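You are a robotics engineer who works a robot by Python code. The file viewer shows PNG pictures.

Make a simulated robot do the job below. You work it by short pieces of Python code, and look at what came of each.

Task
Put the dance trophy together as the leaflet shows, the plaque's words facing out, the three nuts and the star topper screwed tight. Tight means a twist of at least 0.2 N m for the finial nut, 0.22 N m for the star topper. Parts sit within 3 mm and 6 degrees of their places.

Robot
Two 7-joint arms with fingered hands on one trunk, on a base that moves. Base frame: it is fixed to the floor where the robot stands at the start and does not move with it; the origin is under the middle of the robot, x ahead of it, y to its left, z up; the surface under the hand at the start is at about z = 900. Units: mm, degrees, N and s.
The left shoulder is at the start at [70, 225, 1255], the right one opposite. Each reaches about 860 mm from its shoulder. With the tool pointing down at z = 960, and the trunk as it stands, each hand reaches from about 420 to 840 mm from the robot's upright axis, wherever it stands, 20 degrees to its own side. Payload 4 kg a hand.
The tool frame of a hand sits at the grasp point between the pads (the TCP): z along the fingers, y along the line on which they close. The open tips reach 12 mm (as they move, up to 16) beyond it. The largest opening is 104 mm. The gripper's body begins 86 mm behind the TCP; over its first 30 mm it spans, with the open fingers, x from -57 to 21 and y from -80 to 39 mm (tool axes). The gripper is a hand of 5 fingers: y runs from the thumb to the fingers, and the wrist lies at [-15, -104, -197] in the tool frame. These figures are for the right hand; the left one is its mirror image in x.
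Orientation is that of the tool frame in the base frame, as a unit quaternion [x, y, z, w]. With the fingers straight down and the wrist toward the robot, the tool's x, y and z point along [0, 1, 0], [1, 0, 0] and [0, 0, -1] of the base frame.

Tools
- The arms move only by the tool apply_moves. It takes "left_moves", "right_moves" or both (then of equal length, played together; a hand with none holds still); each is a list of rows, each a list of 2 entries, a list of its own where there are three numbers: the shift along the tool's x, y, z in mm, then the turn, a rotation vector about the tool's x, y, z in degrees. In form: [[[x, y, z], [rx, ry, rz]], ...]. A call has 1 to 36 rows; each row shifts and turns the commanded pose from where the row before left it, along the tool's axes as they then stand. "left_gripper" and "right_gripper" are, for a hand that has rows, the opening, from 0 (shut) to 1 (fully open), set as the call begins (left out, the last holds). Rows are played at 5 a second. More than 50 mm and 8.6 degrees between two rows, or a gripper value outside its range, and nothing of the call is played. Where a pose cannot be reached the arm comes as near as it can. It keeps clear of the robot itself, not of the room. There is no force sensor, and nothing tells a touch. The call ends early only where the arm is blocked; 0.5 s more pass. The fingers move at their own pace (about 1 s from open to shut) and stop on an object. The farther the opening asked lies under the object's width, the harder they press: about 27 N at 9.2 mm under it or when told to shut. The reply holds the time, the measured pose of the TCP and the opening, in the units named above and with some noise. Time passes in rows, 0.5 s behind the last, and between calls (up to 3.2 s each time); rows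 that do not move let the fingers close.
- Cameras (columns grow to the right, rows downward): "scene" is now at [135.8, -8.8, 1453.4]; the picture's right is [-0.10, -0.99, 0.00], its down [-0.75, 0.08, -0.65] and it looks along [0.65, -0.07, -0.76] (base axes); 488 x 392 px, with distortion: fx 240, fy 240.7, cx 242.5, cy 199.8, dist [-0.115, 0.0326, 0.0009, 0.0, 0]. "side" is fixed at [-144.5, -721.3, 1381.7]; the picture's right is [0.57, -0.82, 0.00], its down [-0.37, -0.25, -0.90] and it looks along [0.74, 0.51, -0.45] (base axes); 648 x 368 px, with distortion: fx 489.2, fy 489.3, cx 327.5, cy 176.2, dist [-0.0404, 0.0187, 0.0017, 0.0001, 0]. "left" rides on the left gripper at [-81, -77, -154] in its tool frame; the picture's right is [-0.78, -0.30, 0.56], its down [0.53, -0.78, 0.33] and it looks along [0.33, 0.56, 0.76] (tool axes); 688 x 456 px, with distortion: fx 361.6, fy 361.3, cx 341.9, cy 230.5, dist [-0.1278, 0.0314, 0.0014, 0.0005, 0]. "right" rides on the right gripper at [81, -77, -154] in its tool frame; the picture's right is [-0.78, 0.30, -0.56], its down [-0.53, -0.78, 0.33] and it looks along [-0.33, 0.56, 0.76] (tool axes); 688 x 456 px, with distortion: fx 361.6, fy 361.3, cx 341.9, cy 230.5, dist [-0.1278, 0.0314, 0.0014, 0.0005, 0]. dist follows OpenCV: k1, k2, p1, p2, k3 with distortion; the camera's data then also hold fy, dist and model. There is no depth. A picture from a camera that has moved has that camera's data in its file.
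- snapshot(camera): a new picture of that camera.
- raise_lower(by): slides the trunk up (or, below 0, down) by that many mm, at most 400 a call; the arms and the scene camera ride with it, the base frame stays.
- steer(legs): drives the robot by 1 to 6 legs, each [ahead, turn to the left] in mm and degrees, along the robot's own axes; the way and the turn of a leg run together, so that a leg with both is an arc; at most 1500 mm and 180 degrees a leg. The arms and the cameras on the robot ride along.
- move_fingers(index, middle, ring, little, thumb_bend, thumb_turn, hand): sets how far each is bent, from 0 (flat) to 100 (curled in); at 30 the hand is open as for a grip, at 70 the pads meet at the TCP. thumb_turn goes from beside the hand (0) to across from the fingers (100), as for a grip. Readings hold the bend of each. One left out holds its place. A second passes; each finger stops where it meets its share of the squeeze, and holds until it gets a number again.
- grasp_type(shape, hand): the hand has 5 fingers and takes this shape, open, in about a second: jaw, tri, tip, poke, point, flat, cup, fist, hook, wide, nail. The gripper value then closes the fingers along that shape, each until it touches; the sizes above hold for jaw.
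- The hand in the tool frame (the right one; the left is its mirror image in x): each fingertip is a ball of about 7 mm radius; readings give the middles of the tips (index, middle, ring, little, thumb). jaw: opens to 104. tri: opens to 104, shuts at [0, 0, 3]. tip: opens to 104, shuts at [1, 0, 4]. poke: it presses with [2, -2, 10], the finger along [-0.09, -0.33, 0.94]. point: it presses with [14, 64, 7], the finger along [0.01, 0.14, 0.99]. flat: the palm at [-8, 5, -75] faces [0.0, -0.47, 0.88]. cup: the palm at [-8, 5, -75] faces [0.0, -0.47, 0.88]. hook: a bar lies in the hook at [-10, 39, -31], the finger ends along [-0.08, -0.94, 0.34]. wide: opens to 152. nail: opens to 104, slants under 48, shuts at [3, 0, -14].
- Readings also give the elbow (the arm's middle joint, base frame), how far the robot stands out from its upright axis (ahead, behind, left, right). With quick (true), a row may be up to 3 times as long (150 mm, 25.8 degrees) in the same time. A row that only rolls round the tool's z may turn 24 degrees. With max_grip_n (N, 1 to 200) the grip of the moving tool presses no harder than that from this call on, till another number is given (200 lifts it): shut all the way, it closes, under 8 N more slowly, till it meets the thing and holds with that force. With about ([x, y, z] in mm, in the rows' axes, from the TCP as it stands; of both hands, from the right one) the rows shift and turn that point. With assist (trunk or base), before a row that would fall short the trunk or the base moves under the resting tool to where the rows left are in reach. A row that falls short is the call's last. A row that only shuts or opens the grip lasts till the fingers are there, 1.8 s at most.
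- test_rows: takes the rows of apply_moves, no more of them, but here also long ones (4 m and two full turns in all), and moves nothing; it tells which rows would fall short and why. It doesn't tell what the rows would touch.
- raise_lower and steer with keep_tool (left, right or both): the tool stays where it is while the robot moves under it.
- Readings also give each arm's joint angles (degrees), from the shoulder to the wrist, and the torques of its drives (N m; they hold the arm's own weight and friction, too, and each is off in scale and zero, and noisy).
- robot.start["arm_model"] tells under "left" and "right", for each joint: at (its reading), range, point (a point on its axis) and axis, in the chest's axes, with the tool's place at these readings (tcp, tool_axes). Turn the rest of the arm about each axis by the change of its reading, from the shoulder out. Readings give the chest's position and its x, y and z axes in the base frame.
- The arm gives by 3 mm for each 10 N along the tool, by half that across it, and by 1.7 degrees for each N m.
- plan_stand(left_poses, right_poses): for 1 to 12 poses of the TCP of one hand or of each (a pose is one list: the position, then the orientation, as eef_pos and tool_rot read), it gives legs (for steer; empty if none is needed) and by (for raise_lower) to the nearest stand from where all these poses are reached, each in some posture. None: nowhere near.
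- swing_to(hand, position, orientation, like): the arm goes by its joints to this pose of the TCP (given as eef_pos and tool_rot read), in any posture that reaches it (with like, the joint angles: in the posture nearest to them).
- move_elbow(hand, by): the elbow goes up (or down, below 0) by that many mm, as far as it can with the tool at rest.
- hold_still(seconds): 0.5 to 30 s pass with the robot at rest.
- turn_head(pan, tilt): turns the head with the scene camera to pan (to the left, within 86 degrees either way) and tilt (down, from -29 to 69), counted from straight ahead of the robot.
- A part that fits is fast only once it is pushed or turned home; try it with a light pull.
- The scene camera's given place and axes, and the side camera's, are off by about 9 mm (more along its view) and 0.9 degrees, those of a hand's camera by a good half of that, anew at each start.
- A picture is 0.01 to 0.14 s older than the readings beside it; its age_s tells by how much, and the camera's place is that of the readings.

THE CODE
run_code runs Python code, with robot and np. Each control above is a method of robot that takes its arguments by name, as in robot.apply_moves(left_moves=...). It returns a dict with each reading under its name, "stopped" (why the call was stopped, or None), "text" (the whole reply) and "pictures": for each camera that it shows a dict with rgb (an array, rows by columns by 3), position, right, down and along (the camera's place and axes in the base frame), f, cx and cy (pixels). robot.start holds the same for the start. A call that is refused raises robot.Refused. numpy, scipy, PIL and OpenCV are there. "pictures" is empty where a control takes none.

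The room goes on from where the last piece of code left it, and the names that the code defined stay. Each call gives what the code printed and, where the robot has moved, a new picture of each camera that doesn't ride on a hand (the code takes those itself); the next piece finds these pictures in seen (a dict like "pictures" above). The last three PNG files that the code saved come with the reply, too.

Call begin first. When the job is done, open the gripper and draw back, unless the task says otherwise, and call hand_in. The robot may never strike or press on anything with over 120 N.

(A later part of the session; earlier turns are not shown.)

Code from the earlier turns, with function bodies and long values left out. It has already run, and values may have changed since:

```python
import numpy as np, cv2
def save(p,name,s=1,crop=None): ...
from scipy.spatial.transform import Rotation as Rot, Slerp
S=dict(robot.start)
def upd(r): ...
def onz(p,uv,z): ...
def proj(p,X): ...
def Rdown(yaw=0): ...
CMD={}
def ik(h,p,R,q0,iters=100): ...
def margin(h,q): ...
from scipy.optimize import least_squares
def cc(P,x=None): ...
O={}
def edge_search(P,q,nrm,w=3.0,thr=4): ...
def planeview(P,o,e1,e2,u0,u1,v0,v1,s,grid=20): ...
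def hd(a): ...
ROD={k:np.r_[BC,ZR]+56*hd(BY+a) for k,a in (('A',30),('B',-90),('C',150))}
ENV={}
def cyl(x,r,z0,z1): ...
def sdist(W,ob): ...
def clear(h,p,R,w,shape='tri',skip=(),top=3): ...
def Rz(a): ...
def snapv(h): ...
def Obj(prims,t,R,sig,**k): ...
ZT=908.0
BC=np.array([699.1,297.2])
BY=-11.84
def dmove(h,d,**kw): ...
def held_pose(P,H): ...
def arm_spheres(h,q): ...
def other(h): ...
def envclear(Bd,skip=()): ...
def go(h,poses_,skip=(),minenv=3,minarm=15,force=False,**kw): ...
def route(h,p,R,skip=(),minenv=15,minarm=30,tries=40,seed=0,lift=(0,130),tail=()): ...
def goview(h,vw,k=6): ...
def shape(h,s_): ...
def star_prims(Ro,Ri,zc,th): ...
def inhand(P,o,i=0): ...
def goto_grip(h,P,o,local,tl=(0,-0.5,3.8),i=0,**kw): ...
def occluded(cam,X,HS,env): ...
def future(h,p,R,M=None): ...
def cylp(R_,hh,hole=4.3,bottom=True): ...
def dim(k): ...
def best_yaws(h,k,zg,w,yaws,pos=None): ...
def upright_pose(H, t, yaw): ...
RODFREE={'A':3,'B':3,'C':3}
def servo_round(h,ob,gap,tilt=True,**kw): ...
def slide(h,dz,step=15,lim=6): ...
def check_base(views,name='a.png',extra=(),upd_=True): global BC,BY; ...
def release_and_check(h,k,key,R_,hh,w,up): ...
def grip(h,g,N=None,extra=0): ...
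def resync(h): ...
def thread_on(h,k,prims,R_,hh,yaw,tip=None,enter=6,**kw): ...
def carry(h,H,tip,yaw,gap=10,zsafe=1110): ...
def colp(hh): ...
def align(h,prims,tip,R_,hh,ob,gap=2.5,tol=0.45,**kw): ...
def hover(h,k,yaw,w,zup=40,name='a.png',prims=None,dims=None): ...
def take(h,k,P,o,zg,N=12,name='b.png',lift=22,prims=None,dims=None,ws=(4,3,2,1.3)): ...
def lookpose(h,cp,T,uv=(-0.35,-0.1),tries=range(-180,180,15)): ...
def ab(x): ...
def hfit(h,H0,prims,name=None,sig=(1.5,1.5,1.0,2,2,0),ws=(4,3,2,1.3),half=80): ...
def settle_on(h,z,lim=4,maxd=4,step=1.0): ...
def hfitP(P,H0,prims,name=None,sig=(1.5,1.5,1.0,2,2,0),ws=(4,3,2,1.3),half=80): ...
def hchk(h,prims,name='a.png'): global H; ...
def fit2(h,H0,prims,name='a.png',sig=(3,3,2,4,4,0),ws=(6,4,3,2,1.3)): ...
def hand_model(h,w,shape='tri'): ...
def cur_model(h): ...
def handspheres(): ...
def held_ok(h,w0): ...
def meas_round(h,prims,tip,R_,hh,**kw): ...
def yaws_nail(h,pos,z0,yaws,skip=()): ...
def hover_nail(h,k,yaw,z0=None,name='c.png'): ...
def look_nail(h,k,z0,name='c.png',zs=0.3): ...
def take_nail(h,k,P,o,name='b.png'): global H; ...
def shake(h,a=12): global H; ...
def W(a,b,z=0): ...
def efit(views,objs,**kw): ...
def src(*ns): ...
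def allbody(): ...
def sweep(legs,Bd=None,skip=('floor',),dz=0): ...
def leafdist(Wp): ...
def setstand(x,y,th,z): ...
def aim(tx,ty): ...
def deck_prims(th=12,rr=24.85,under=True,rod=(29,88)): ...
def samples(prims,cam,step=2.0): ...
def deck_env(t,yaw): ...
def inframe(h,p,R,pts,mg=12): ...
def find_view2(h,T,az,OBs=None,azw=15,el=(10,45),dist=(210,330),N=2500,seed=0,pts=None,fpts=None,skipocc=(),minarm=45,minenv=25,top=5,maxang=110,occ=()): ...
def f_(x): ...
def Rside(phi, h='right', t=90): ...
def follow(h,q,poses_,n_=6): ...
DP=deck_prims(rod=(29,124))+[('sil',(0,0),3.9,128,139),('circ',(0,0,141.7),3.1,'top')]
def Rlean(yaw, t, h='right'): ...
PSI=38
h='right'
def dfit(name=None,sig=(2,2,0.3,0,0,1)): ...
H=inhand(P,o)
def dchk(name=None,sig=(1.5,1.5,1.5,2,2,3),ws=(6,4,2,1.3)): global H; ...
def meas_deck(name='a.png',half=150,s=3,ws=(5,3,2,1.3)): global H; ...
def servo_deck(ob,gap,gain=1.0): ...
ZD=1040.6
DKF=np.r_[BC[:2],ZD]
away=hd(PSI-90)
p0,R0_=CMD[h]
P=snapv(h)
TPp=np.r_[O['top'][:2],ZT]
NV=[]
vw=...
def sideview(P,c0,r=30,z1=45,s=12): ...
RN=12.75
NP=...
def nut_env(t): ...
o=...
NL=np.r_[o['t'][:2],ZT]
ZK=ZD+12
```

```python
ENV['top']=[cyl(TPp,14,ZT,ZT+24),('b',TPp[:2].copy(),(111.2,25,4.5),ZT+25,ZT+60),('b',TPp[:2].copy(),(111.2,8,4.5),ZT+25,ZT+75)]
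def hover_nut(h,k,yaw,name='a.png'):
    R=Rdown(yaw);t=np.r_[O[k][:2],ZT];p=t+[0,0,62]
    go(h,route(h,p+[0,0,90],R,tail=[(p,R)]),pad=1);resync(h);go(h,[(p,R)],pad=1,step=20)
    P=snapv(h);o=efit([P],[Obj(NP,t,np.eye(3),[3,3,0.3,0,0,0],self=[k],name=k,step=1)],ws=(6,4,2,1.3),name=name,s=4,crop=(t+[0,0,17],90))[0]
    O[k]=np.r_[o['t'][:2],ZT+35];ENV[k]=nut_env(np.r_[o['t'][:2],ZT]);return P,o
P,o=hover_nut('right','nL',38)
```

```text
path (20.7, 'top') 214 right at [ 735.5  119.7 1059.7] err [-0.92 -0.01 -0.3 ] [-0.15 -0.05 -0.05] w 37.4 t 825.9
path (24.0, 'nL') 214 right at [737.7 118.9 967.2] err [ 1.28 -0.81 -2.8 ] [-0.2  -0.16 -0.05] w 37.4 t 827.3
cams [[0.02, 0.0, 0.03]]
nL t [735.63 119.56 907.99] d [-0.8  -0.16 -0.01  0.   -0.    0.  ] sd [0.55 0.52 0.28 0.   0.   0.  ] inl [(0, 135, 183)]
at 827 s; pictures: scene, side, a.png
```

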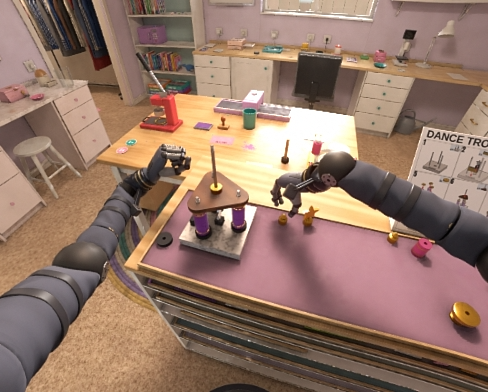

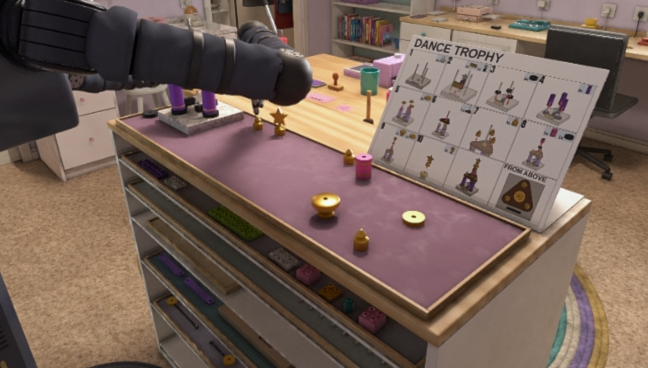

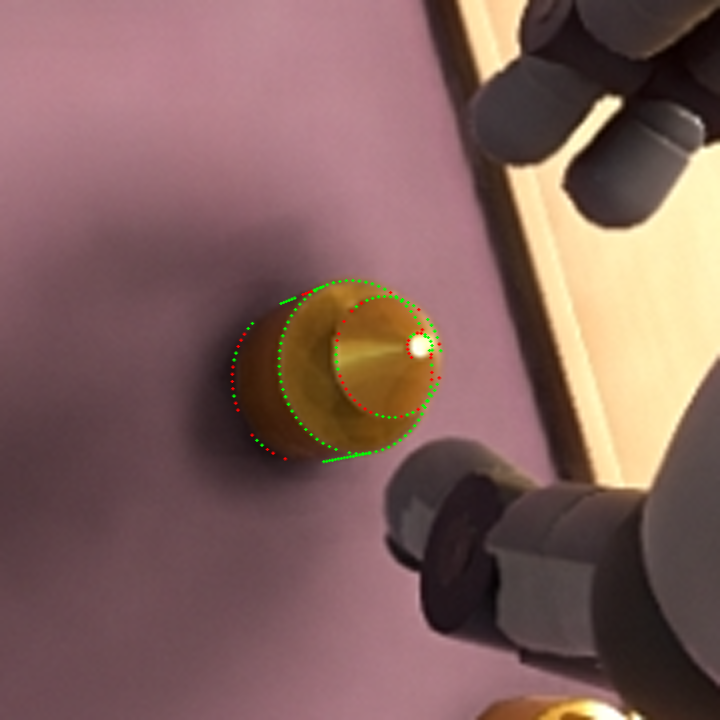

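```python
Q=cc(P);u,v=np.round(proj(Q,np.r_[736.42,119.71,ZT+17])[0]).astype(int)
pts_=[onz(Q,np.array(q)/4+[u-90,v-90]-0.4,ZT) for q in ((424,0),(560,470))];print(pts_,[ (p_-o['t'])@hd(-11.5) for p_ in pts_])
pts_=[onz(Q,np.array(q)/4+[u-90,v-90]-0.4,ZT+8) for q in ((457,0),(585,470))];print(pts_,[ (p_-o['t'])@hd(-11.5) for p_ in pts_])
NV.append(P)
def circfit(views,t,r0,z0,kind='top'):
    rr=[];x=np.array([r0,z0,0.])
    for w in (2.5,1.5):
        D=[]
        for P_ in views:
            o_=efit([P_],[Obj(NP,t,np.eye(3),[2,2,0.2,0,0,0],self=['nL'],step=1)],ws=(3,2,1.3),verbose=False,camsig=(0.01,0.001))[0];Q=cc(P_)
            X,T=samples([('circ',(0,0,x[1]),x[0],kind)],Q['position']-o_['t'],0.7);q=proj(Q,X+o_['t']);tt=proj(Q,X+o_['t']+0.05*T)-q;tt/=np.linalg.norm(tt,axis=1,keepdims=True);nr=np.c_[tt[:,1],-tt[:,0]]
            e,ok,g=edge_search(Q,q,nr,w,6);D.append((Q,o_['t'],X[ok,:2]/x[0],e[ok],nr[ok]))
        x=least_squares(lambda y:np.concatenate([np.sum((proj(Q,np.c_[u_*y[0],np.full(len(u_),y[1])]+t_)-e)*nr,1) for Q,t_,u_,e,nr in D]+[[y[2]]]),x,loss='cauchy',f_scale=0.3).x
    return np.round(x[:2],2)
print([circfit(NV,np.r_[o['t'][:2],ZT],*a_) for a_ in ((12.75,17),(8.6,26.7),(2,35.2),(12.6,0,'bottom'))])
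```

```text
[array([788.71, 169.62, 908.  ]), array([771.73,  84.96, 908.  ])] [np.float64(42.032800499966335), np.float64(42.280858217713714)]
[array([789.29, 166.43, 916.  ]), array([770.87,  84.65, 916.  ])] [np.float64(43.23954151923955), np.float64(41.49233117058699)]
[array([12.87, 17.39]), array([ 8.82, 26.29]), array([ 1.6 , 35.42]), array([11.74, -0.91])]
at 827 s; pictures: none, as the robot has not moved
```

```python
RN=12.85
NP=[('sil',(0,0),RN,1.5,16.8),('circ',(0,0,17.3),RN,'top'),('circ',(0,0,0),12.5,'bottom'),('circ',(0,0,26.3),8.8,'top'),('circ',(0,0,35.4),1.6,'top')]
def nchk(h,name='b.png',sig=(1.5,1.5,1.2,3,3,0),ws=(4,3,2,1.3),prims=None):
    global H
    P=snapv(h);t,R=held_pose(P,H);P2=dict(P)
    o=efit([P2],[Obj(NP if prims is None else prims,t,R,sig,name='x',step=0.8)],ws=ws,name=name,s=5,crop=(t+[0,0,14],70),verbose=False,camsig=(0.01,0.001))[0]
    H=inhand(P,o);print('t',P['t'],'H',H[0],'tilt in tool',np.degrees(H[1][:2,2]),'at',o['t'],'w',S[h+'_gripper_width'],S[h+'_fingertips'][0],S[h+'_fingertips'][1],S[h+'_fingertips'][4]);return o
def take_nut(h,k,P,o,zg=10.5,N=10):
    global H
    goto_grip(h,P,o,[0,0,zg+8],tl=(0,0,3.8),step=10,pad=1)
    P=snapv(h);o=efit([P],[Obj(NP,o['t'],np.eye(3),[2,2,0.2,0,0,0],self=[k],name=k,step=1)],ws=(4,2,1.3),verbose=False)[0]
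    goto_grip(h,P,o,[0,0,zg],tl=(0,0,3.8),step=5,pad=1)
    grip(h,0,N);P=snapv(h);H=inhand(P,dict(t=o['t'],R=np.eye(3),cams=o['cams']));ENV.pop(k,None)
    dmove(h,[0,0,15],step=5,pad=1);nchk(h,'a.png')
    upd(robot.apply_moves(**{h+'_moves':[[[8,0,0],[0,0,0]],[[-8,0,0],[0,0,0]],[[0,0,-12],[0,0,0]],[[0,0,12],[0,0,0]]]*2}));upd(robot.hold_still(seconds=3));nchk(h,'b.png')
P=snapv('right');o=efit([P],[Obj(NP,o['t'],np.eye(3),[2,2,0.2,0,0,0],self=['nL'],name='nL',step=1)],ws=(4,2,1.3))[0]
take_nut('right','nL',P,o)
```

```text
cams [[-0.01, -0.0, 0.4]]
nL t [735.83 119.56 907.92] d [ 0.2   0.   -0.06 -0.   -0.    0.  ] sd [0.54 0.51 0.19 0.   0.   0.  ] inl [(0, 165, 191)]
shift [ -1.6   -0.69 -38.36]
right at [735.8 120.1 930.1] err [ 0.98  1.08 -1.54] [-0.15 -0.05 -0.05] w 37.4 t 828.5
shift [-0.38 -0.46 -8.52]
right at [737.4 120.  921.2] err [ 2.95  1.44 -1.92] [-0.1  -0.21 -0.05] w 37.4 t 829.3
right w 19.7 [9.4, 15.1, 3.6] [-8.3, 16.2, 4.3] [-0.5, -19.5, 3.1] None
  settled w 16.6 [8.5, 13.9, 3.8] [-8.3, 15.6, 3.9] [0.9, -17.7, 3.9]
right at [737.  119.2 937.4] err [ 2.55  0.64 -0.72] [-0.1  -0.21 -0.05] w 18.2 t 832.5
t 832.5 H [-0.7 -1.2 11.8] tilt in tool [2.32 3.3 ] at [736.62 117.94 925.37] w 18.2 [9.2, 13.1, 3.1] [-8.3, 15.6, 3.9] [0.9, -17.7, 3.9]
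t 837.6 H [-1.88 -1.04 12.97] tilt in tool [ 2.11 -0.58] at [737.29 117.62 923.98] w 18.8 [8.3, 13.4, 2.7] [-8.9, 14.1, 2.8] [-0.5, -17.9, 2.7]
at 838 s; pictures: scene, side, a.png, b.png
```

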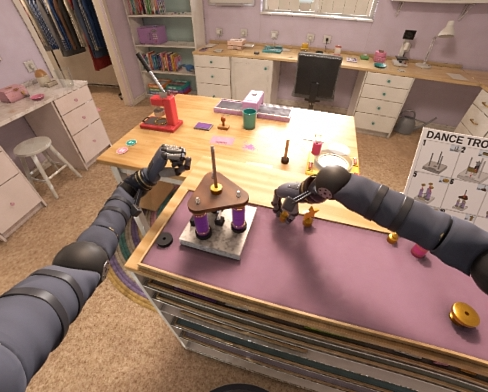

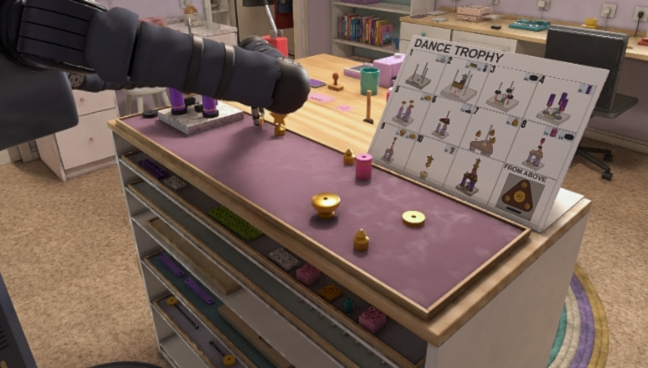

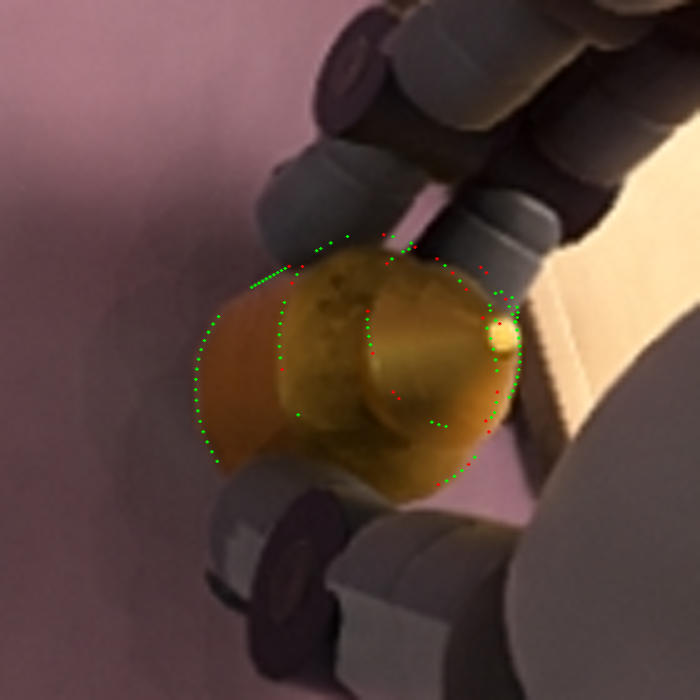

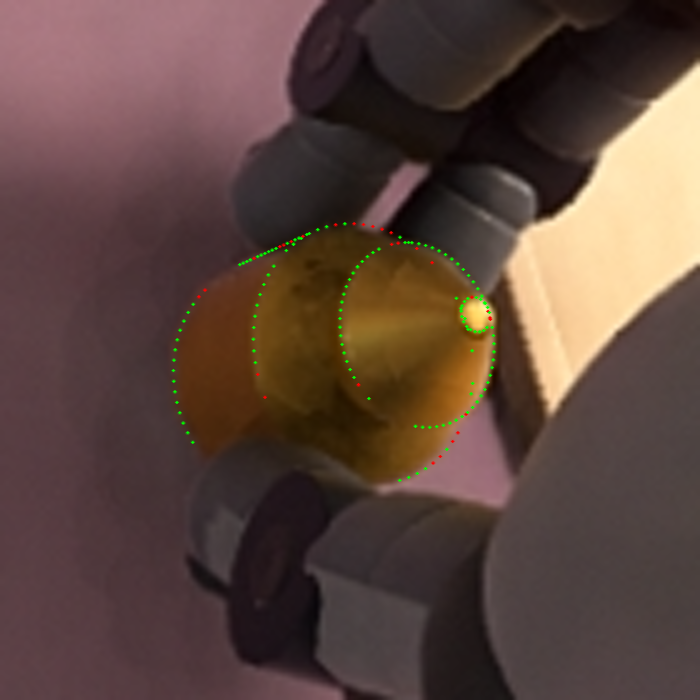

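```python
OBs=[future('right',np.r_[ROD['B'][:2],z],Rdown(y)) for z,y in ((1088,38),(1067,0),(1067,-30))]
pts=[ROD['B']+[0,0,-3],ROD['B']+[0,0,-10],ROD['B']+[4,0,-5],ROD['B']+[-4,0,-5]]
fp=[ROD['B']+[0,0,45],np.r_[ROD['B'][:2]+[25,0],1050],np.r_[ROD['B'][:2]-[25,0],1050]]
vwL=find_view2('left',ROD['B'],95,OBs=OBs,azw=6,el=(2,12),dist=(190,280),pts=pts,fpts=fp,skipocc=('rodB',),N=7000,minarm=30)
VIEWB=goview('left',vwL);resync('left');PL=snapv('left');save(PL,'b.png',1.5)
```

```text
[ 802.75  286.23 1094.67] {'D': 191, 'az': 93, 'el': 9, 'env': 27, 'arm': 38, 'mg': 40, 'occ': 0.0, 'ang': 28}
[ 803.41  296.27 1095.17] {'D': 193, 'az': 95, 'el': 7, 'env': 27, 'arm': 38, 'mg': 46, 'occ': 0.0, 'ang': 39}
[ 790.66  293.15 1099.56] {'D': 203, 'az': 95, 'el': 10, 'env': 26, 'arm': 34, 'mg': 37, 'occ': 0.0, 'ang': 24}
[ 794.3   303.29 1102.9 ] {'D': 204, 'az': 95, 'el': 5, 'env': 30, 'arm': 40, 'mg': 36, 'occ': 0.0, 'ang': 23}
[ 777.98  296.32 1118.19] {'D': 205, 'az': 98, 'el': 8, 'env': 28, 'arm': 40, 'mg': 28, 'occ': 0.0, 'ang': 15}
{'D': 191, 'az': 93, 'el': 9, 'env': 27, 'arm': 38, 'mg': 40, 'occ': 0.0, 'ang': 28}
path (23.7, 'deck') 156 left at [ 802.1  286.5 1092.3] err [-0.65  0.27 -2.37] [ 0.15  0.04 -0.13] w 96.0 t 838.7
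at 839 s; pictures: scene, side, b.png
```

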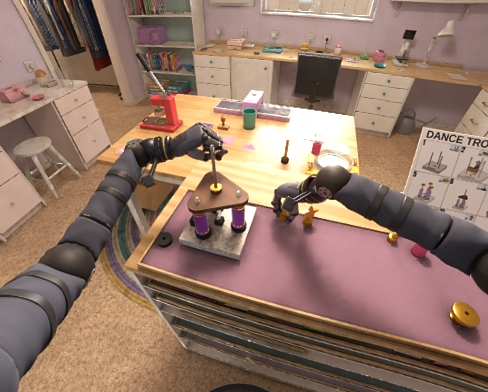

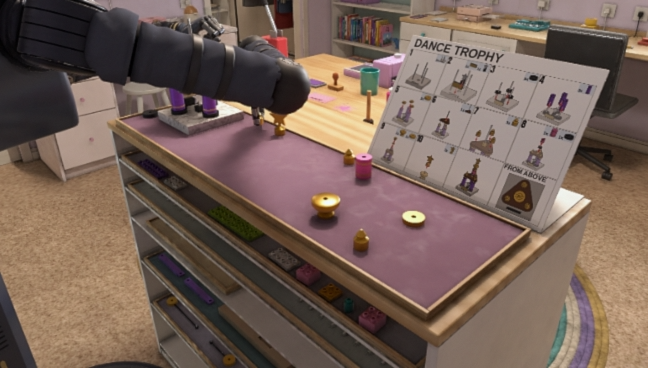

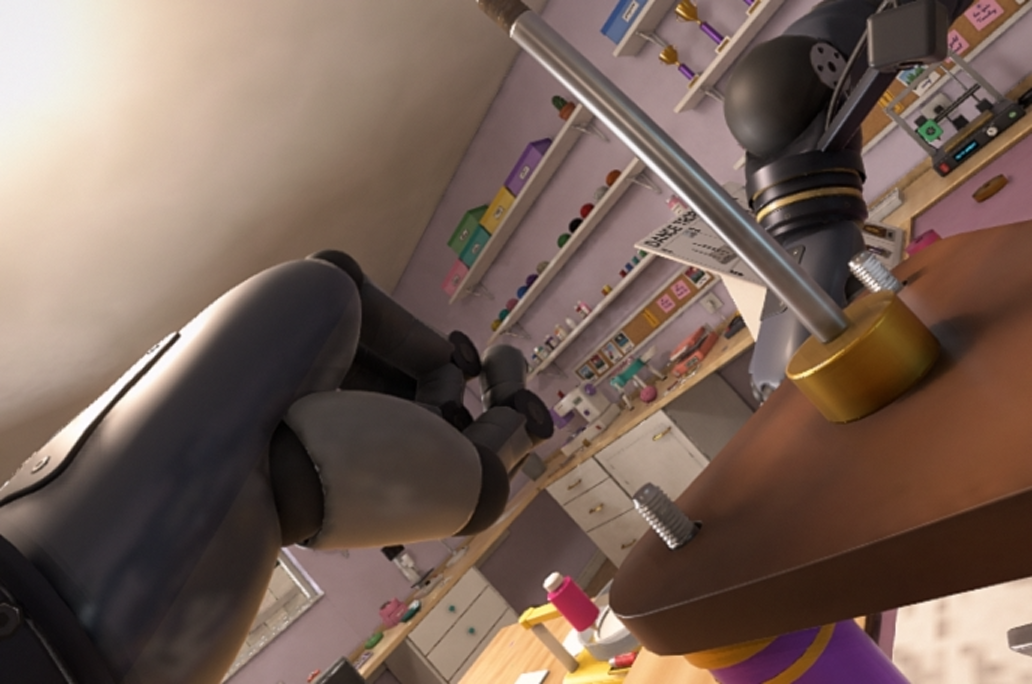

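```python
print(S['left_gripper_width'],S['left_fingertips'],S['left_bend'])
DKM=[np.array([698.4,297.5,1040.6]),Rz(BY+30+0.2)]
DPT=[p_ for p_ in DP if p_[0]!='under' and not(p_[0]=='circ' and p_[2]==4.65)]
def meas_top(h,k,prims=None,Rp=None,hp=17,name='a.png',s=5,half=60,sig=(2,2,1.5,2,2,0),ws=(5,3,2,1.3),two=True,zlow=None,extra=(),quiet=False):
    global H
    prims=NP if prims is None else prims;Rp=RN if Rp is None else Rp
    P=snapv(h);V=[P]+([snapv(other(h))] if two else []);tip=ROD[k];t,R=held_pose(P,H)
    occ=[cyl(t,Rp+0.3,t[2],t[2]+hp)];zlow=ZK+0.5 if zlow is None else zlow
    objs=[Obj(DPT,DKM[0],DKM[1],[0.3,0.3,0.1,0,0,0.15],self=['deck','rodD'],name='deck',step=2,occ=occ),Obj(prims,t,R,sig,name='part',step=0.9,self=['rod'+k])]
    zt=min(tip[2]-2.6,t[2]-0.5);hasrod=zt>zlow+3
    if hasrod: objs.append(Obj([('sil',(0,0),3.92,zlow-tip[2],zt-tip[2])],tip,np.eye(3),[0.4,0.4,0,0,0,0],name='rod',step=0.6,occ=occ,self=['rod'+k]))
    o=efit(V,objs+list(extra),ws=ws,name=name,s=s,crop=(t+[0,0,4],half),camsig=(0.7,0.05),verbose=False)
    ob=o[1];rod=o[2]['t'] if hasrod else tip;ob['off']=ob['t']-rod;ob['rod']=rod;ob['deck']=o[0];ob['views']=V
    if not quiet: print('off',ob['off'],'sd',ob['sd'][:3],'tilt',np.degrees(ob['R'][:2,2]),'rod shift',(rod-tip)[:2],'deck d',o[0]['d'][[0,1,5]],'cams',np.round(ob['cams'],1).tolist())
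    H=inhand(P,ob);return ob
def carry_top(h,tip,yaw,gap=10,zsafe=1110):
    p,R=upright_pose(H,np.array(tip)+[0,0,gap],yaw);p0,R0_=CMD[h];zs=max(zsafe+H[0][2],p[2]+20)
    go(h,[(np.r_[p0[:2],max(p0[2],1040)],R0_)],minenv=-3,step=20)
    go(h,route(h,np.r_[p[:2],zs],R,tail=[(p,R)],lift=(0,60),minarm=20,minenv=10),pad=1,step=25);resync(h);go(h,[(p,R)],step=10,pad=1,minenv=2)
carry_top('right',ROD['B'],34)
ob=meas_top('right','B')
```

```text
96.0 [[-5.3, -4.8, -57.6], [9.9, -7.0, -57.3], [24.5, -10.1, -61.9], [37.3, -9.8, -67.1], [-19.0, 18.3, -19.2]] [100.0, 100.0, 100.0, 100.0, 86.0, 85.0]
path (26.5, 'top') 122 right at [ 736.5  120.5 1038. ] err [ 2.05  1.94 -2.  ] [-0.1  -0.21 -0.05] w 0.0 t 840.4
path (15.8, 'rodD') 51 right at [ 689.6  245.4 1121.2] err [ 1.81  1.19 -1.77] [-0.25  0.05  0.05] w 0.0 t 842.5
path (11.6, 'rodB') 42 right at [ 688.1  241.2 1089.9] err [ 0.31 -3.01 -1.12] [0.16 0.09 0.05] w 0.0 t 843.9
off [ 1.4  -1.94 10.68] sd [0.25 0.36 0.13] tilt [-2.41  1.68] rod shift [-0.09 -0.11] deck d [-0.08  0.01 -0.14] cams [[0.1, 0.3, 0.4], [0.4, 0.1, 1.1]]
at 844 s; pictures: scene, side, a.png
```

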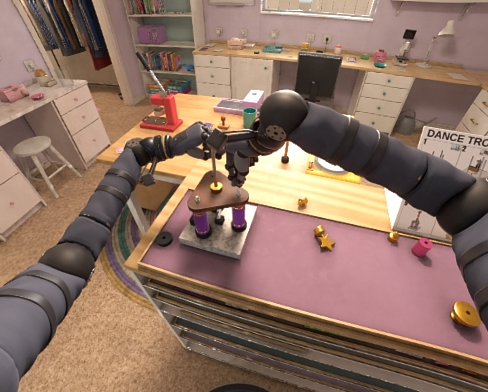

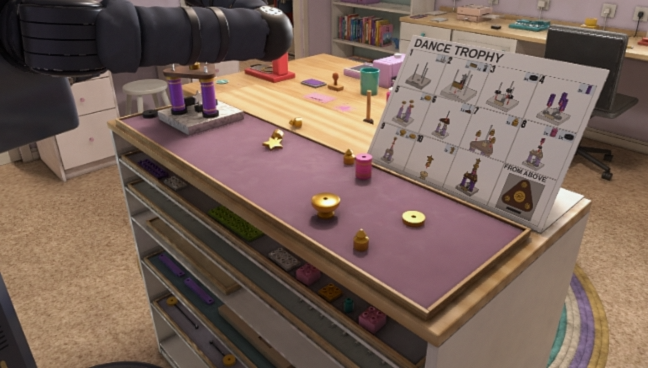

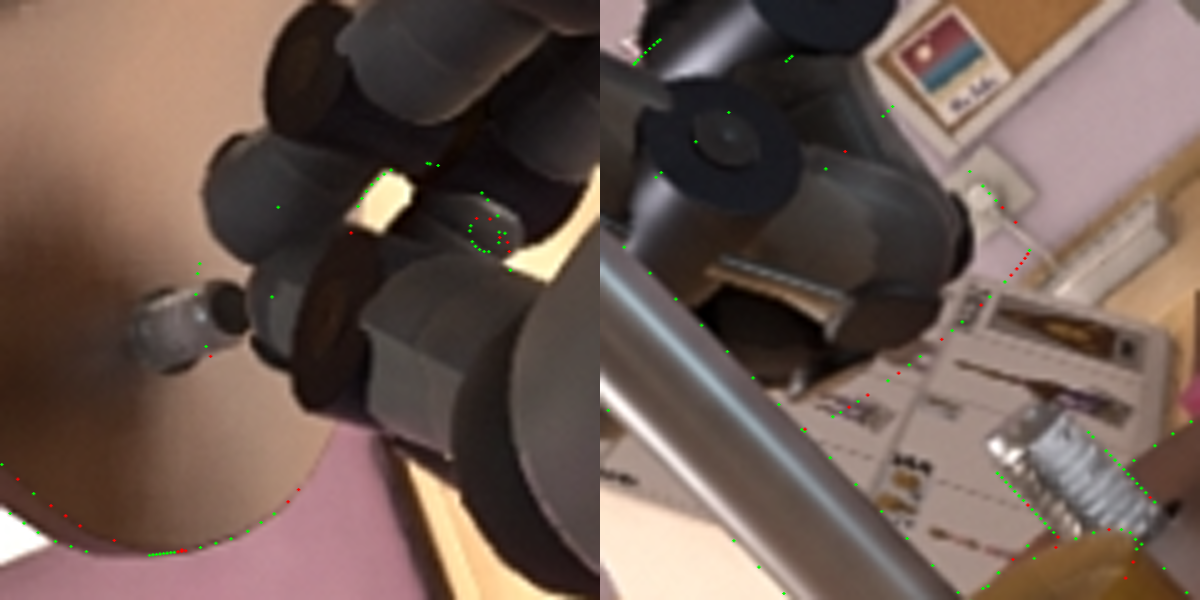

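```python
sc=seen['scene'];Qs=cc(sc) if 'hand' in sc else sc
tp_=onz(Qs,[324,239],ZT+8);nl_=onz(Qs,[302,202],ZT+12);print(tp_,nl_)
ENV['top']=[cyl(tp_,55,ZT,ZT+45)];ENV['nL']=[cyl(nl_,25,ZT,ZT+30)]
resync('right');p0,R0_=CMD['right'];go('right',[(p0+[10,-40,40],R0_)],pad=1)
grip('right',0.4,200);resync('right')
mid=(tp_+nl_)/2
vw=find_view2('right',mid,225,azw=50,el=(55,75),dist=(230,280),pts=[tp_,nl_,tp_+[30,30,0],tp_-[30,30,0],nl_+[20,0,0]],skipocc=('nL','top'),N=4000,top=3,minenv=35)
goview('right',vw);resync('right');P=snapv('right');FV=[P];save(P,'a.png',2)
```

```text
[685.11  17.76 916.  ] [820.34  69.46 920.  ]
path (32.0, 'rodB') 56 right at [ 698.   204.7 1131.1] err [0.47 2.34 0.66] [ 0.01 -0.18  0.08] w 0.0 t 844.9
right w 39.4 [10.1, 27.6, 4.0] [-8.9, 28.3, 4.1] [-0.2, -29.1, 2.8] None
[794.59 -52.37 985.77] {'D': 239, 'az': 224, 'el': 70, 'env': 63, 'arm': 291, 'mg': 52, 'occ': 0.0, 'ang': 8}
[735.5  -80.31 968.92] {'D': 233, 'az': 222, 'el': 72, 'env': 42, 'arm': 283, 'mg': 43, 'occ': 0.0, 'ang': 36}
[789.06 -51.29 963.86] {'D': 237, 'az': 233, 'el': 55, 'env': 39, 'arm': 320, 'mg': 65, 'occ': 0.0, 'ang': 16}
{'D': 239, 'az': 224, 'el': 70, 'env': 63, 'arm': 291, 'mg': 52, 'occ': 0.0, 'ang': 8}
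path (54.9, 'top') 68 right at [795.1 -53.5 983.5] err [ 0.51 -1.13 -2.27] [ 0.11 -0.25 -0.47] w 39.8 t 849.0
at 849 s; pictures: scene, side, a.png
```

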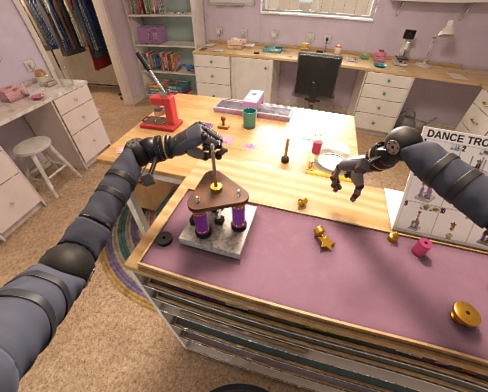

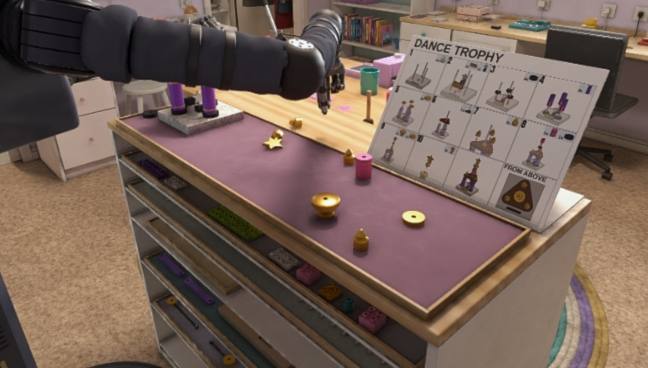

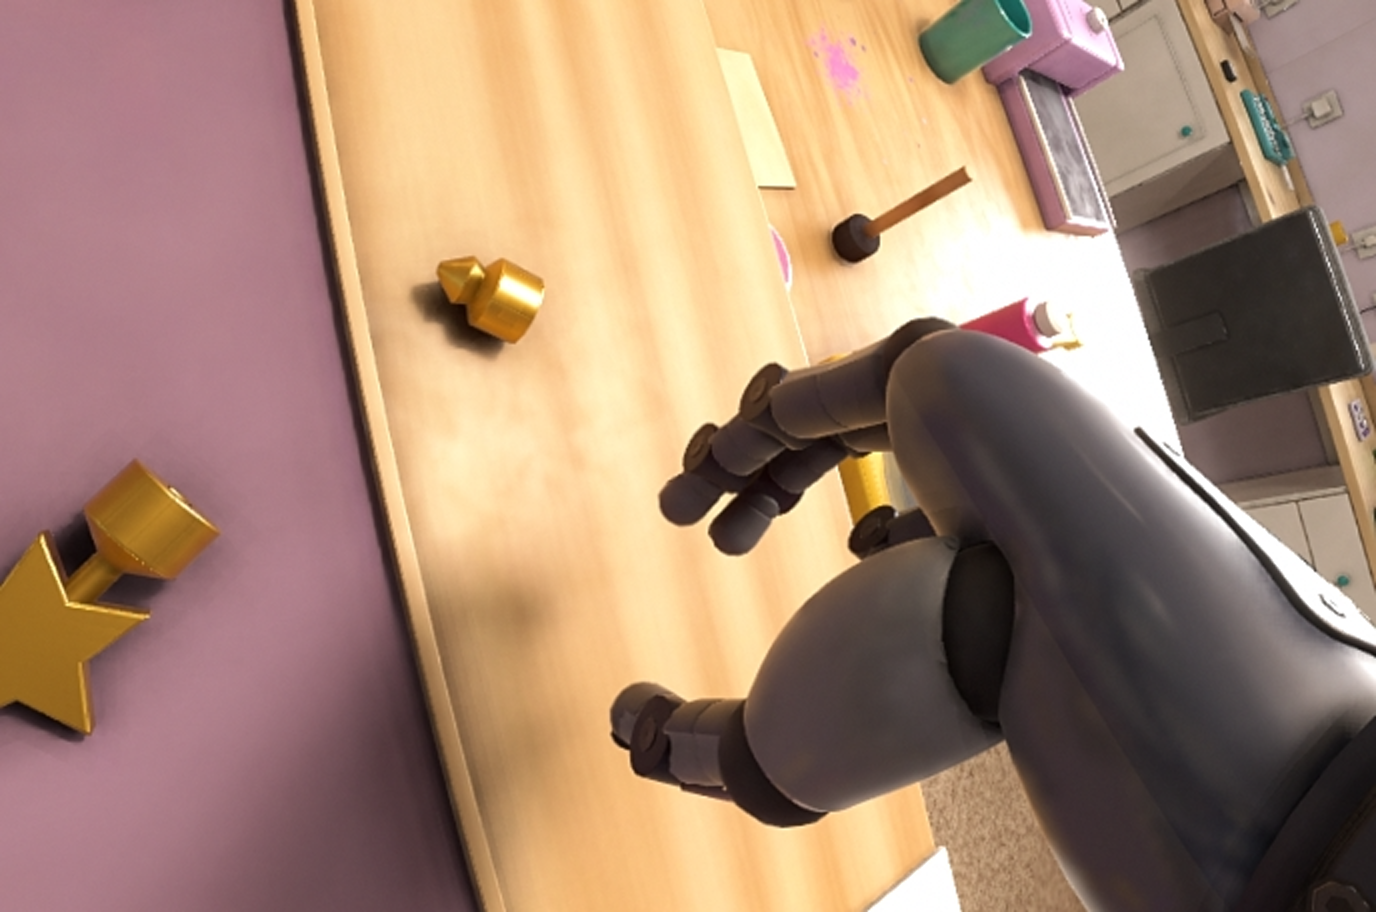

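```python
Q=cc(P);ZW=900
nb=onz(Q,np.array([531,312])/2-.25,ZW+12.85);nt=onz(Q,np.array([439,266])/2-.25,ZW+12.85);print(nb,nt,np.linalg.norm(nt-nb))
tb=onz(Q,np.array([176,497])/2-.25,ZT+16);ts=onz(Q,np.array([66,600])/2-.25,ZT+15);print(tb,ts,np.linalg.norm(ts-tb))
vw=find_view2('right',(tp_+nl_)/2,170,azw=30,el=(50,70),dist=(220,280),pts=[tp_,nl_,tp_+[35,35,0],tp_-[40,40,0],tp_+[-35,25,0],tp_+[25,-40,0],nl_+[20,0,0]],skipocc=('nL','top'),N=4000,top=3,minenv=35)
goview('right',vw);resync('right');P=snapv('right');FV.append(P)
def Raxis(a,xhint=None):
    a=np.array(a,float)/np.linalg.norm(a);x=np.cross([0,0,1.],a);x/=np.linalg.norm(x);return np.c_[x,np.cross(a,x),a]
an_=(nt-nb)/np.linalg.norm(nt-nb)
on=efit(FV,[Obj(NP,nt-an_*35.4,Raxis(an_),[3,3,3,3,3,3],self=['nL'],name='nL',step=0.8)],ws=(7,5,3,2,1.3),name='a.png',s=6,crop=(nt-an_*17,45))[0];print(on['R'][:,2])
RT_=13.9
def top_prims(Ro=25.5,Ri=10.6,zc=48.8,th=8):
    return [('sil',(0,0),RT_,1.5,16.8),('circ',(0,0,17.3),RT_,'top'),('circ',(0,0,0),RT_-0.3,'bottom'),('sil',(0,0),3.7,24,33)]+star_prims(Ro,Ri,zc,th)
TPP=top_prims();at_=(ts-tb)/np.linalg.norm(ts-tb);at_[2]=-0.17
ot=efit(FV,[Obj(TPP,tb,Raxis(at_),[3,3,2,3,3,3],self=['top'],name='top',step=1)],ws=(9,6,4,2,1.3),name='b.png',s=4,crop=(tb+at_*37,100))[0];print(ot['R'])
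```

```text
[830.16  47.73 912.85] [804.29  71.59 912.85] 35.18802107348227
[705.08  24.7  924.  ] [674.44  10.79 923.  ] 33.659196567174064
[755.54 -39.61 982.64] {'D': 230, 'az': 187, 'el': 62, 'env': 37, 'arm': 262, 'mg': 46, 'occ': 0.0, 'ang': 14}
[ 759.81  -42.41 1011.76] {'D': 232, 'az': 160, 'el': 68, 'env': 52, 'arm': 220, 'mg': 27, 'occ': 0.0, 'ang': 35}
[753.91 -32.62 990.36] {'D': 237, 'az': 183, 'el': 61, 'env': 36, 'arm': 260, 'mg': 48, 'occ': 0.0, 'ang': 12}
{'D': 230, 'az': 187, 'el': 62, 'env': 37, 'arm': 262, 'mg': 46, 'occ': 0.0, 'ang': 14}
path (37.1, 'top') 262 right at [755.  -42.  982.7] err [-0.54 -2.39  0.06] [ 0.02 -0.21  0.22] w 39.8 t 850.1
cams [[0.14, -0.52, -0.01], [-0.15, 0.5, 0.08]]
nL t [830.64  48.32 910.27] d [ 0.32  0.73 -2.58  3.06  3.31  3.02] sd [0.48 0.4  0.6  2.27 1.98 0.26] inl [(0, 147, 178), (1, 165, 200)]
[-0.77  0.64  0.08]
cams [[-0.18, -0.47, 0.14], [0.17, 0.48, -0.15]]
top t [705.37  24.28 924.24] d [ 0.28 -0.42  0.24  4.62 -0.04  1.43] sd [0.37 0.37 0.53 0.73 0.51 0.12] inl [(0, 90, 117), (1, 102, 148)]
[[ 0.44 -0.15 -0.89]
 [-0.9  -0.15 -0.41]
 [-0.07  0.98 -0.2 ]]
at 850 s; pictures: scene, side, a.png, b.png
```

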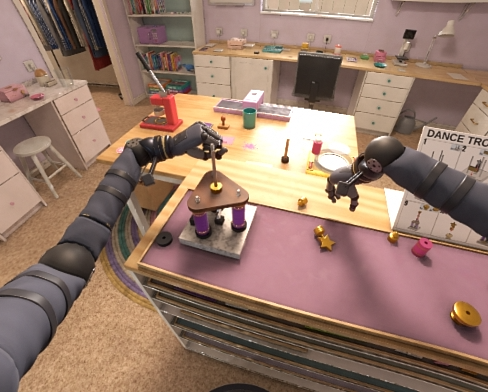

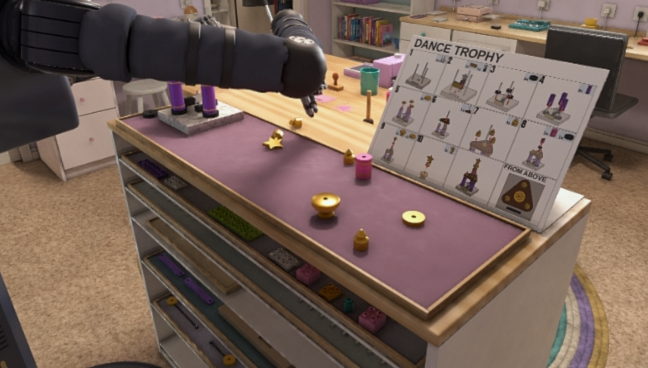

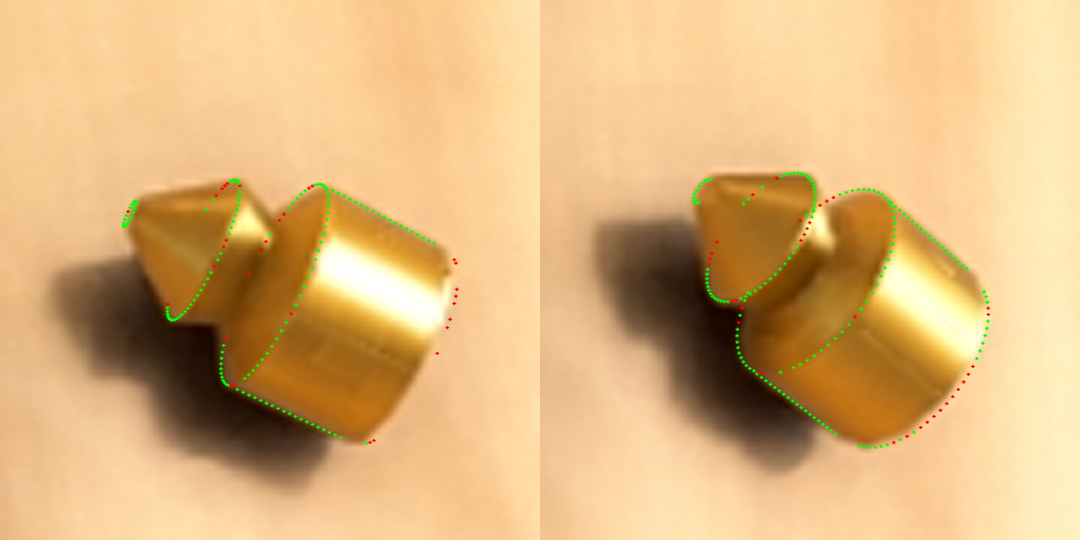

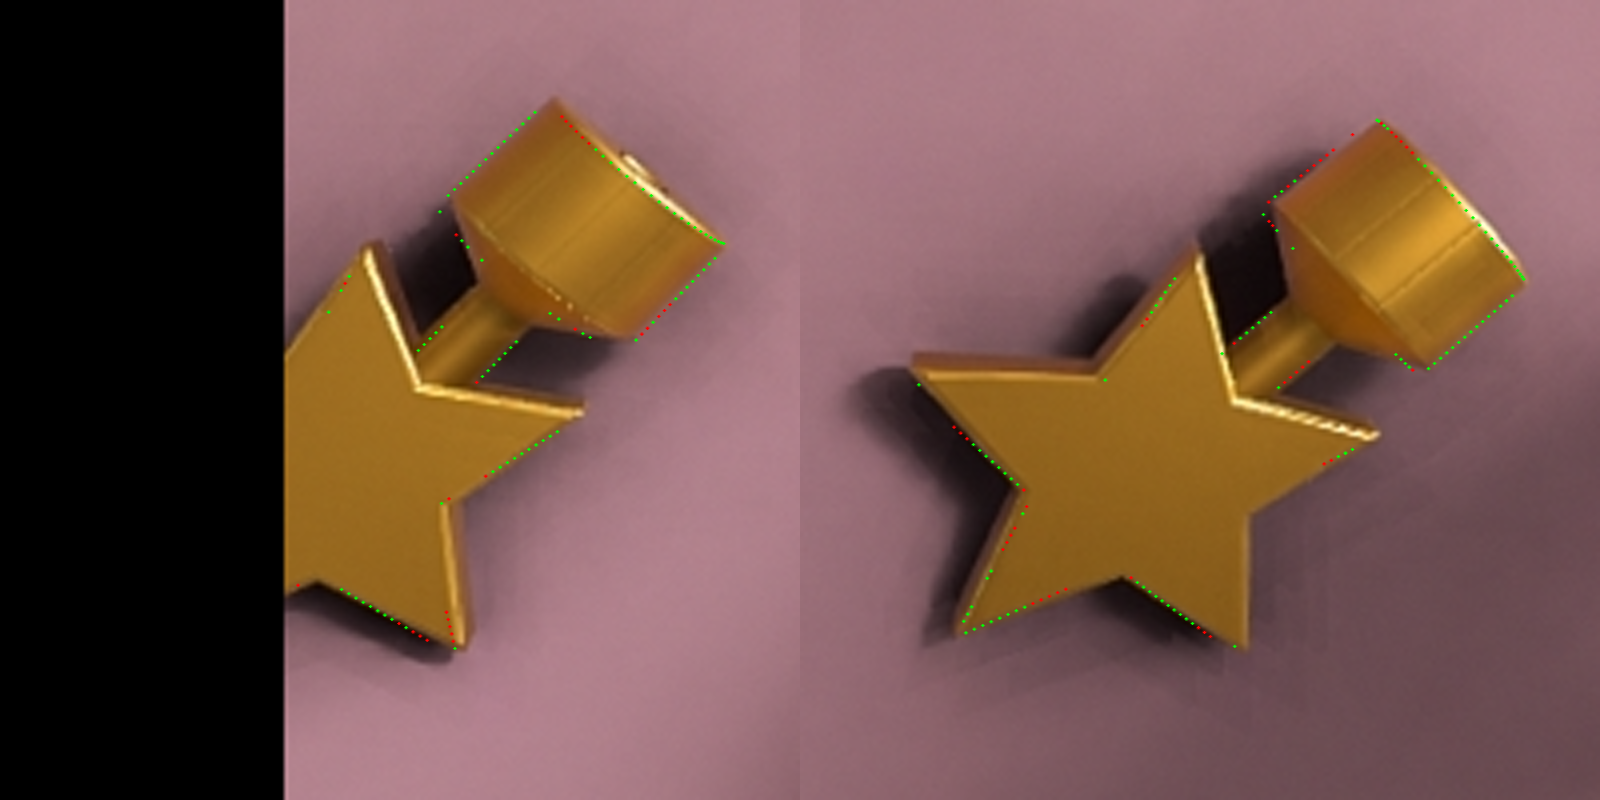

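```python
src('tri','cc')
Cs=[cc(P_) for P_ in FV];cen=tb+at_*37
org=[np.round(proj(Q_,cen)[0]).astype(int)-100 for Q_ in Cs]
uv2=np.array([(962,634),(1122,577),(1246,649),(1250,515),(1380,435),(1233,400),(1198,253),(1100,378),(911,370),(1024,491)])-[800,0]
uv1={1:(318,581),2:(460,648),3:(444,504),4:(583,411),5:(418,386),6:(368,250)}
def star_v(Ro,Ri,zc,y): return np.array([[(Ro if i%2==0 else Ri)*np.sin(i*np.pi/5),y,zc+(Ro if i%2==0 else Ri)*np.cos(i*np.pi/5)] for i in range(10)])
def f_(x):
    R=Rot.from_rotvec(np.radians(x[3:6])).as_matrix()@ot['R'];V=star_v(x[6],x[7],48.8,4)@R.T+ot['t']+x[:3]
    return np.r_[(proj(Cs[1],V)-((uv2+.5)/4-.5+org[1])).ravel(),(proj(Cs[0],V[list(uv1)])-((np.array(list(uv1.values()))+.5)/4-.5+org[0])).ravel(),x[:3]/3]
so=least_squares(f_,[0,0,0,0,0,0,25.5,10.6]);x=so.x;print(x,np.abs(so.fun).max())
Rt_=Rot.from_rotvec(np.radians(x[3:6])).as_matrix()@ot['R'];tt_=ot['t']+x[:3];print(tt_,Rt_)
for zc in (47.5,48.8,50):
    TPP=top_prims(x[6],x[7],zc);o_=efit(FV,[Obj(TPP,tt_+Rt_[:,2]*(48.8-zc),Rt_,[2,2,2,3,3,3],self=['top'],name='top',step=1)],ws=(3,2,1.3),name='b.png' if zc==48.8 else None,s=4,crop=(cen,100))[0];print(zc,o_['R'][2])
```

```text
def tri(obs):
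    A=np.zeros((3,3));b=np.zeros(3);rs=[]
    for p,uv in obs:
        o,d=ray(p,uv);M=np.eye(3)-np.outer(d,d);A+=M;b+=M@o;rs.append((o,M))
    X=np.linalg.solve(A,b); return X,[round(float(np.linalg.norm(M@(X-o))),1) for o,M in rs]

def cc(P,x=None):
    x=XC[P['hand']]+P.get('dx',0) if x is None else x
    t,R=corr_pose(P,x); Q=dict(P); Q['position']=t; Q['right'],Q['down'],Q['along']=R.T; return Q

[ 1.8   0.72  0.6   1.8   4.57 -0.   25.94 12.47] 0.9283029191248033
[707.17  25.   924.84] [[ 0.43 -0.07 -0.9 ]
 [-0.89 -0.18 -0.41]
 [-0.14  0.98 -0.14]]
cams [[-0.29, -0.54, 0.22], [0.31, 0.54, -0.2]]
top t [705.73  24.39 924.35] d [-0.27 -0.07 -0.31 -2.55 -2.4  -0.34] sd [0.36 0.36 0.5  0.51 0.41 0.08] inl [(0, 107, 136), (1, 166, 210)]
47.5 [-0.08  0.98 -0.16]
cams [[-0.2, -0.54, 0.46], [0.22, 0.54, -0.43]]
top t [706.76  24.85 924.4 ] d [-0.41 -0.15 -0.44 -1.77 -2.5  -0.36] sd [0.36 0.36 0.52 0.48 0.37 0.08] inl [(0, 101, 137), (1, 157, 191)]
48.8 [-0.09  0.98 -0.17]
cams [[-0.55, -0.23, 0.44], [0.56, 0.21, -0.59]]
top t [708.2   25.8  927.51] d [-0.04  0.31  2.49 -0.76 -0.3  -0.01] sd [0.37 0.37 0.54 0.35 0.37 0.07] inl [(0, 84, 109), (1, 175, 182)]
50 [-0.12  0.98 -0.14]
at 850 s; pictures: b.png
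```

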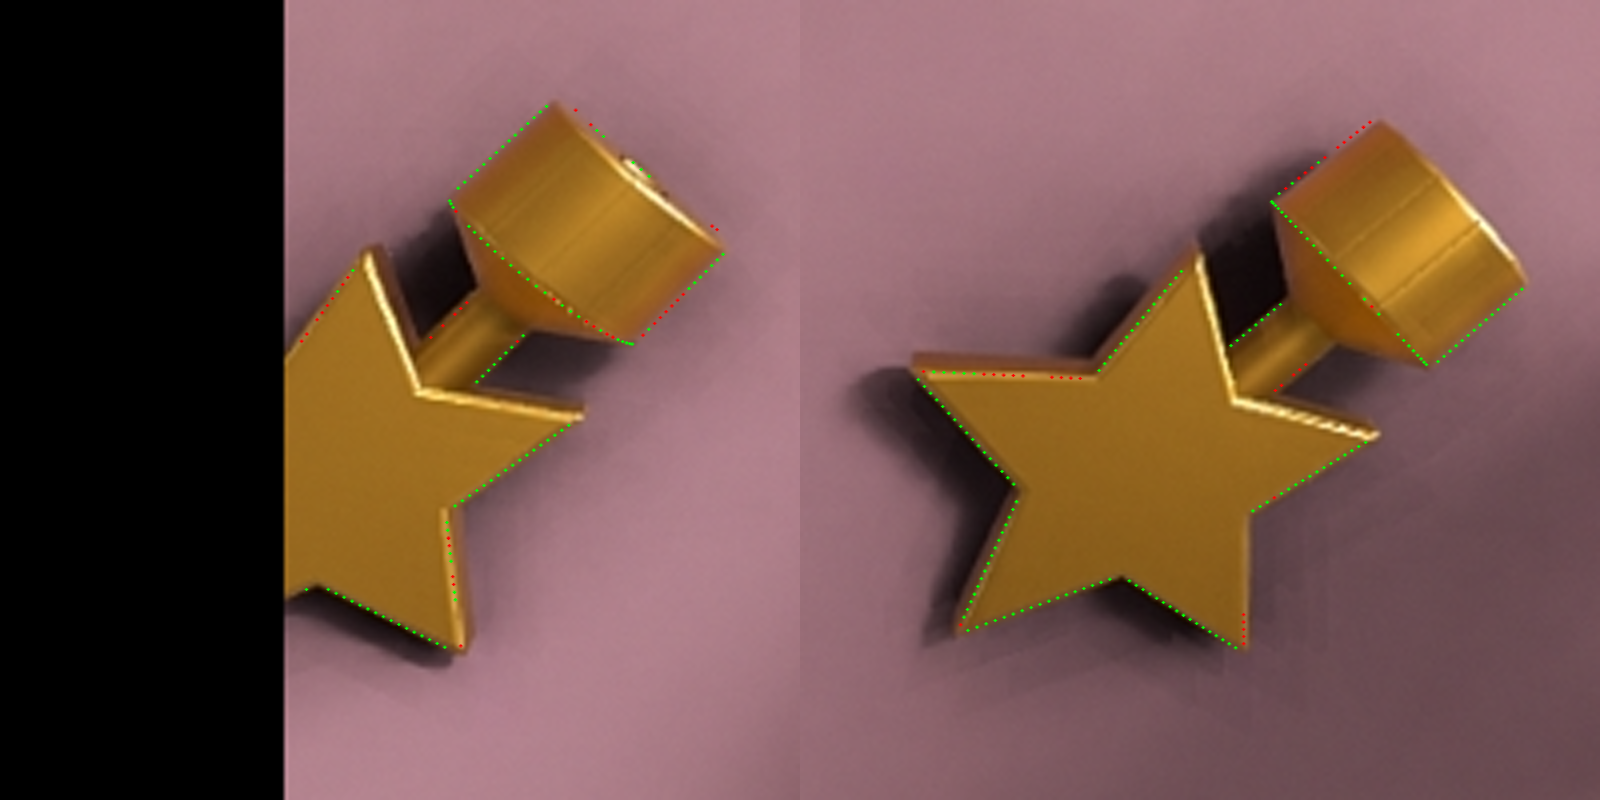

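```python
TPP=[('sil',(0,0),13.8,1.5,16),('circ',(0,0,16.5),13.8,'top'),('circ',(0,0,0),13.6,'bottom'),('sil',(0,0),3.7,24,33)]+star_prims(26,12.4,48,8)
ot=efit(FV,[Obj(TPP,tt_+Rt_[:,2]*0.8,Rt_,[2,2,2,3,3,3],self=['top'],name='top',step=1)],ws=(3,2,1.3))[0];print(ot['R'])
an_=on['R'][:,2].copy();an_[2]=0;an_/=np.linalg.norm(an_)
on=efit(FV,[Obj(NP,on['t']+[0,0,1.2],Raxis(an_),[3,3,3,0.05,0.05,3],self=['nL'],name='nL',step=0.8)],ws=(3,2,1.3))[0];an_=on['R'][:,2];print(an_)
ENV['top']=[cyl(ot['t']+ot['R'][:,2]*8,17,ZT,ZT+31),cyl(ot['t']+ot['R'][:,2]*48,27,ZT,ZT+18)]
ENV['nL']=[cyl(on['t']+an_*9,15,898,925),cyl(on['t']+an_*26,10,898,921)]
ENV['table']=[('b',ENV['table'][0][1],ENV['table'][0][2],0,900.)]
a_rim=(np.array([788.71,169.62,0])@hd(-11.5));print('rim a',a_rim)
ENV['mat']=[('b',W((445+a_rim+9)/2,62)[:2],(-11.5,(a_rim+9-445)/2,535),890,908.),('b',W(a_rim+4.5,62)[:2],(-11.5,4.5,535),890,917.)]
hn=np.degrees(np.arctan2(an_[1],an_[0]));cg=on['t']+an_*10.5
shape('right','tip');grip('right',0.36,10);resync('right')
for t in (-35,-40,-45):
    R=Rlean(hn-90,t);p=cg-R@[0,0,3.8];q,ok=ik('right',p,R,S['right_joint angles']);print(t,ok,np.round(q),margin('right',q).min(),clear('right',p,R,36,'tip',skip=('nL',),top=4),envclear(arm_spheres('right',q)))
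```

```text
cams [[-0.05, -0.71, 0.37], [0.08, 0.72, -0.28]]
top t [705.97  24.46 923.31] d [-0.47 -0.21 -1.42 -1.96 -2.07 -0.57] sd [0.36 0.36 0.47 0.5  0.37 0.07] inl [(0, 142, 163), (1, 185, 210)]
[[ 0.42 -0.11 -0.9 ]
 [-0.9  -0.15 -0.41]
 [-0.09  0.98 -0.16]]
cams [[-0.1, -0.33, -0.05], [0.14, 0.36, -0.01]]
nL t [829.39  47.01 913.55] d [-1.25 -1.31  2.08  0.02  0.02 -1.62] sd [0.5  0.4  0.61 0.05 0.05 0.22] inl [(0, 134, 166), (1, 138, 169)]
[-0.75  0.66  0.  ]
rim a 739.0596247456496
right w 38.5 [0.6, 24.0, 3.1] [-8.5, -4.1, -48.9] [-0.2, -24.5, 2.6] None
-35 True [ 65.  33. -82.  85.  29. -49.  10.] 56.020814622231605 [('table', 5.9), ('mat', 13.3), ('top', 50.1), ('base', 87.3)] (108.68443942489213, 'top')
-40 True [ 65.  33. -84.  87.  21. -51.  13.] 55.63743216336859 [('table', 5.9), ('mat', 11.7), ('top', 47.1), ('base', 81.0)] (101.4872734196754, 'top')
-45 True [ 64.  32. -85.  88.  14. -53.  16.] 55.04280097574147 [('table', 5.9), ('mat', 9.7), ('top', 44.4), ('base', 75.0)] (94.72892084097774, 'top')
at 853 s; pictures: scene, side
```

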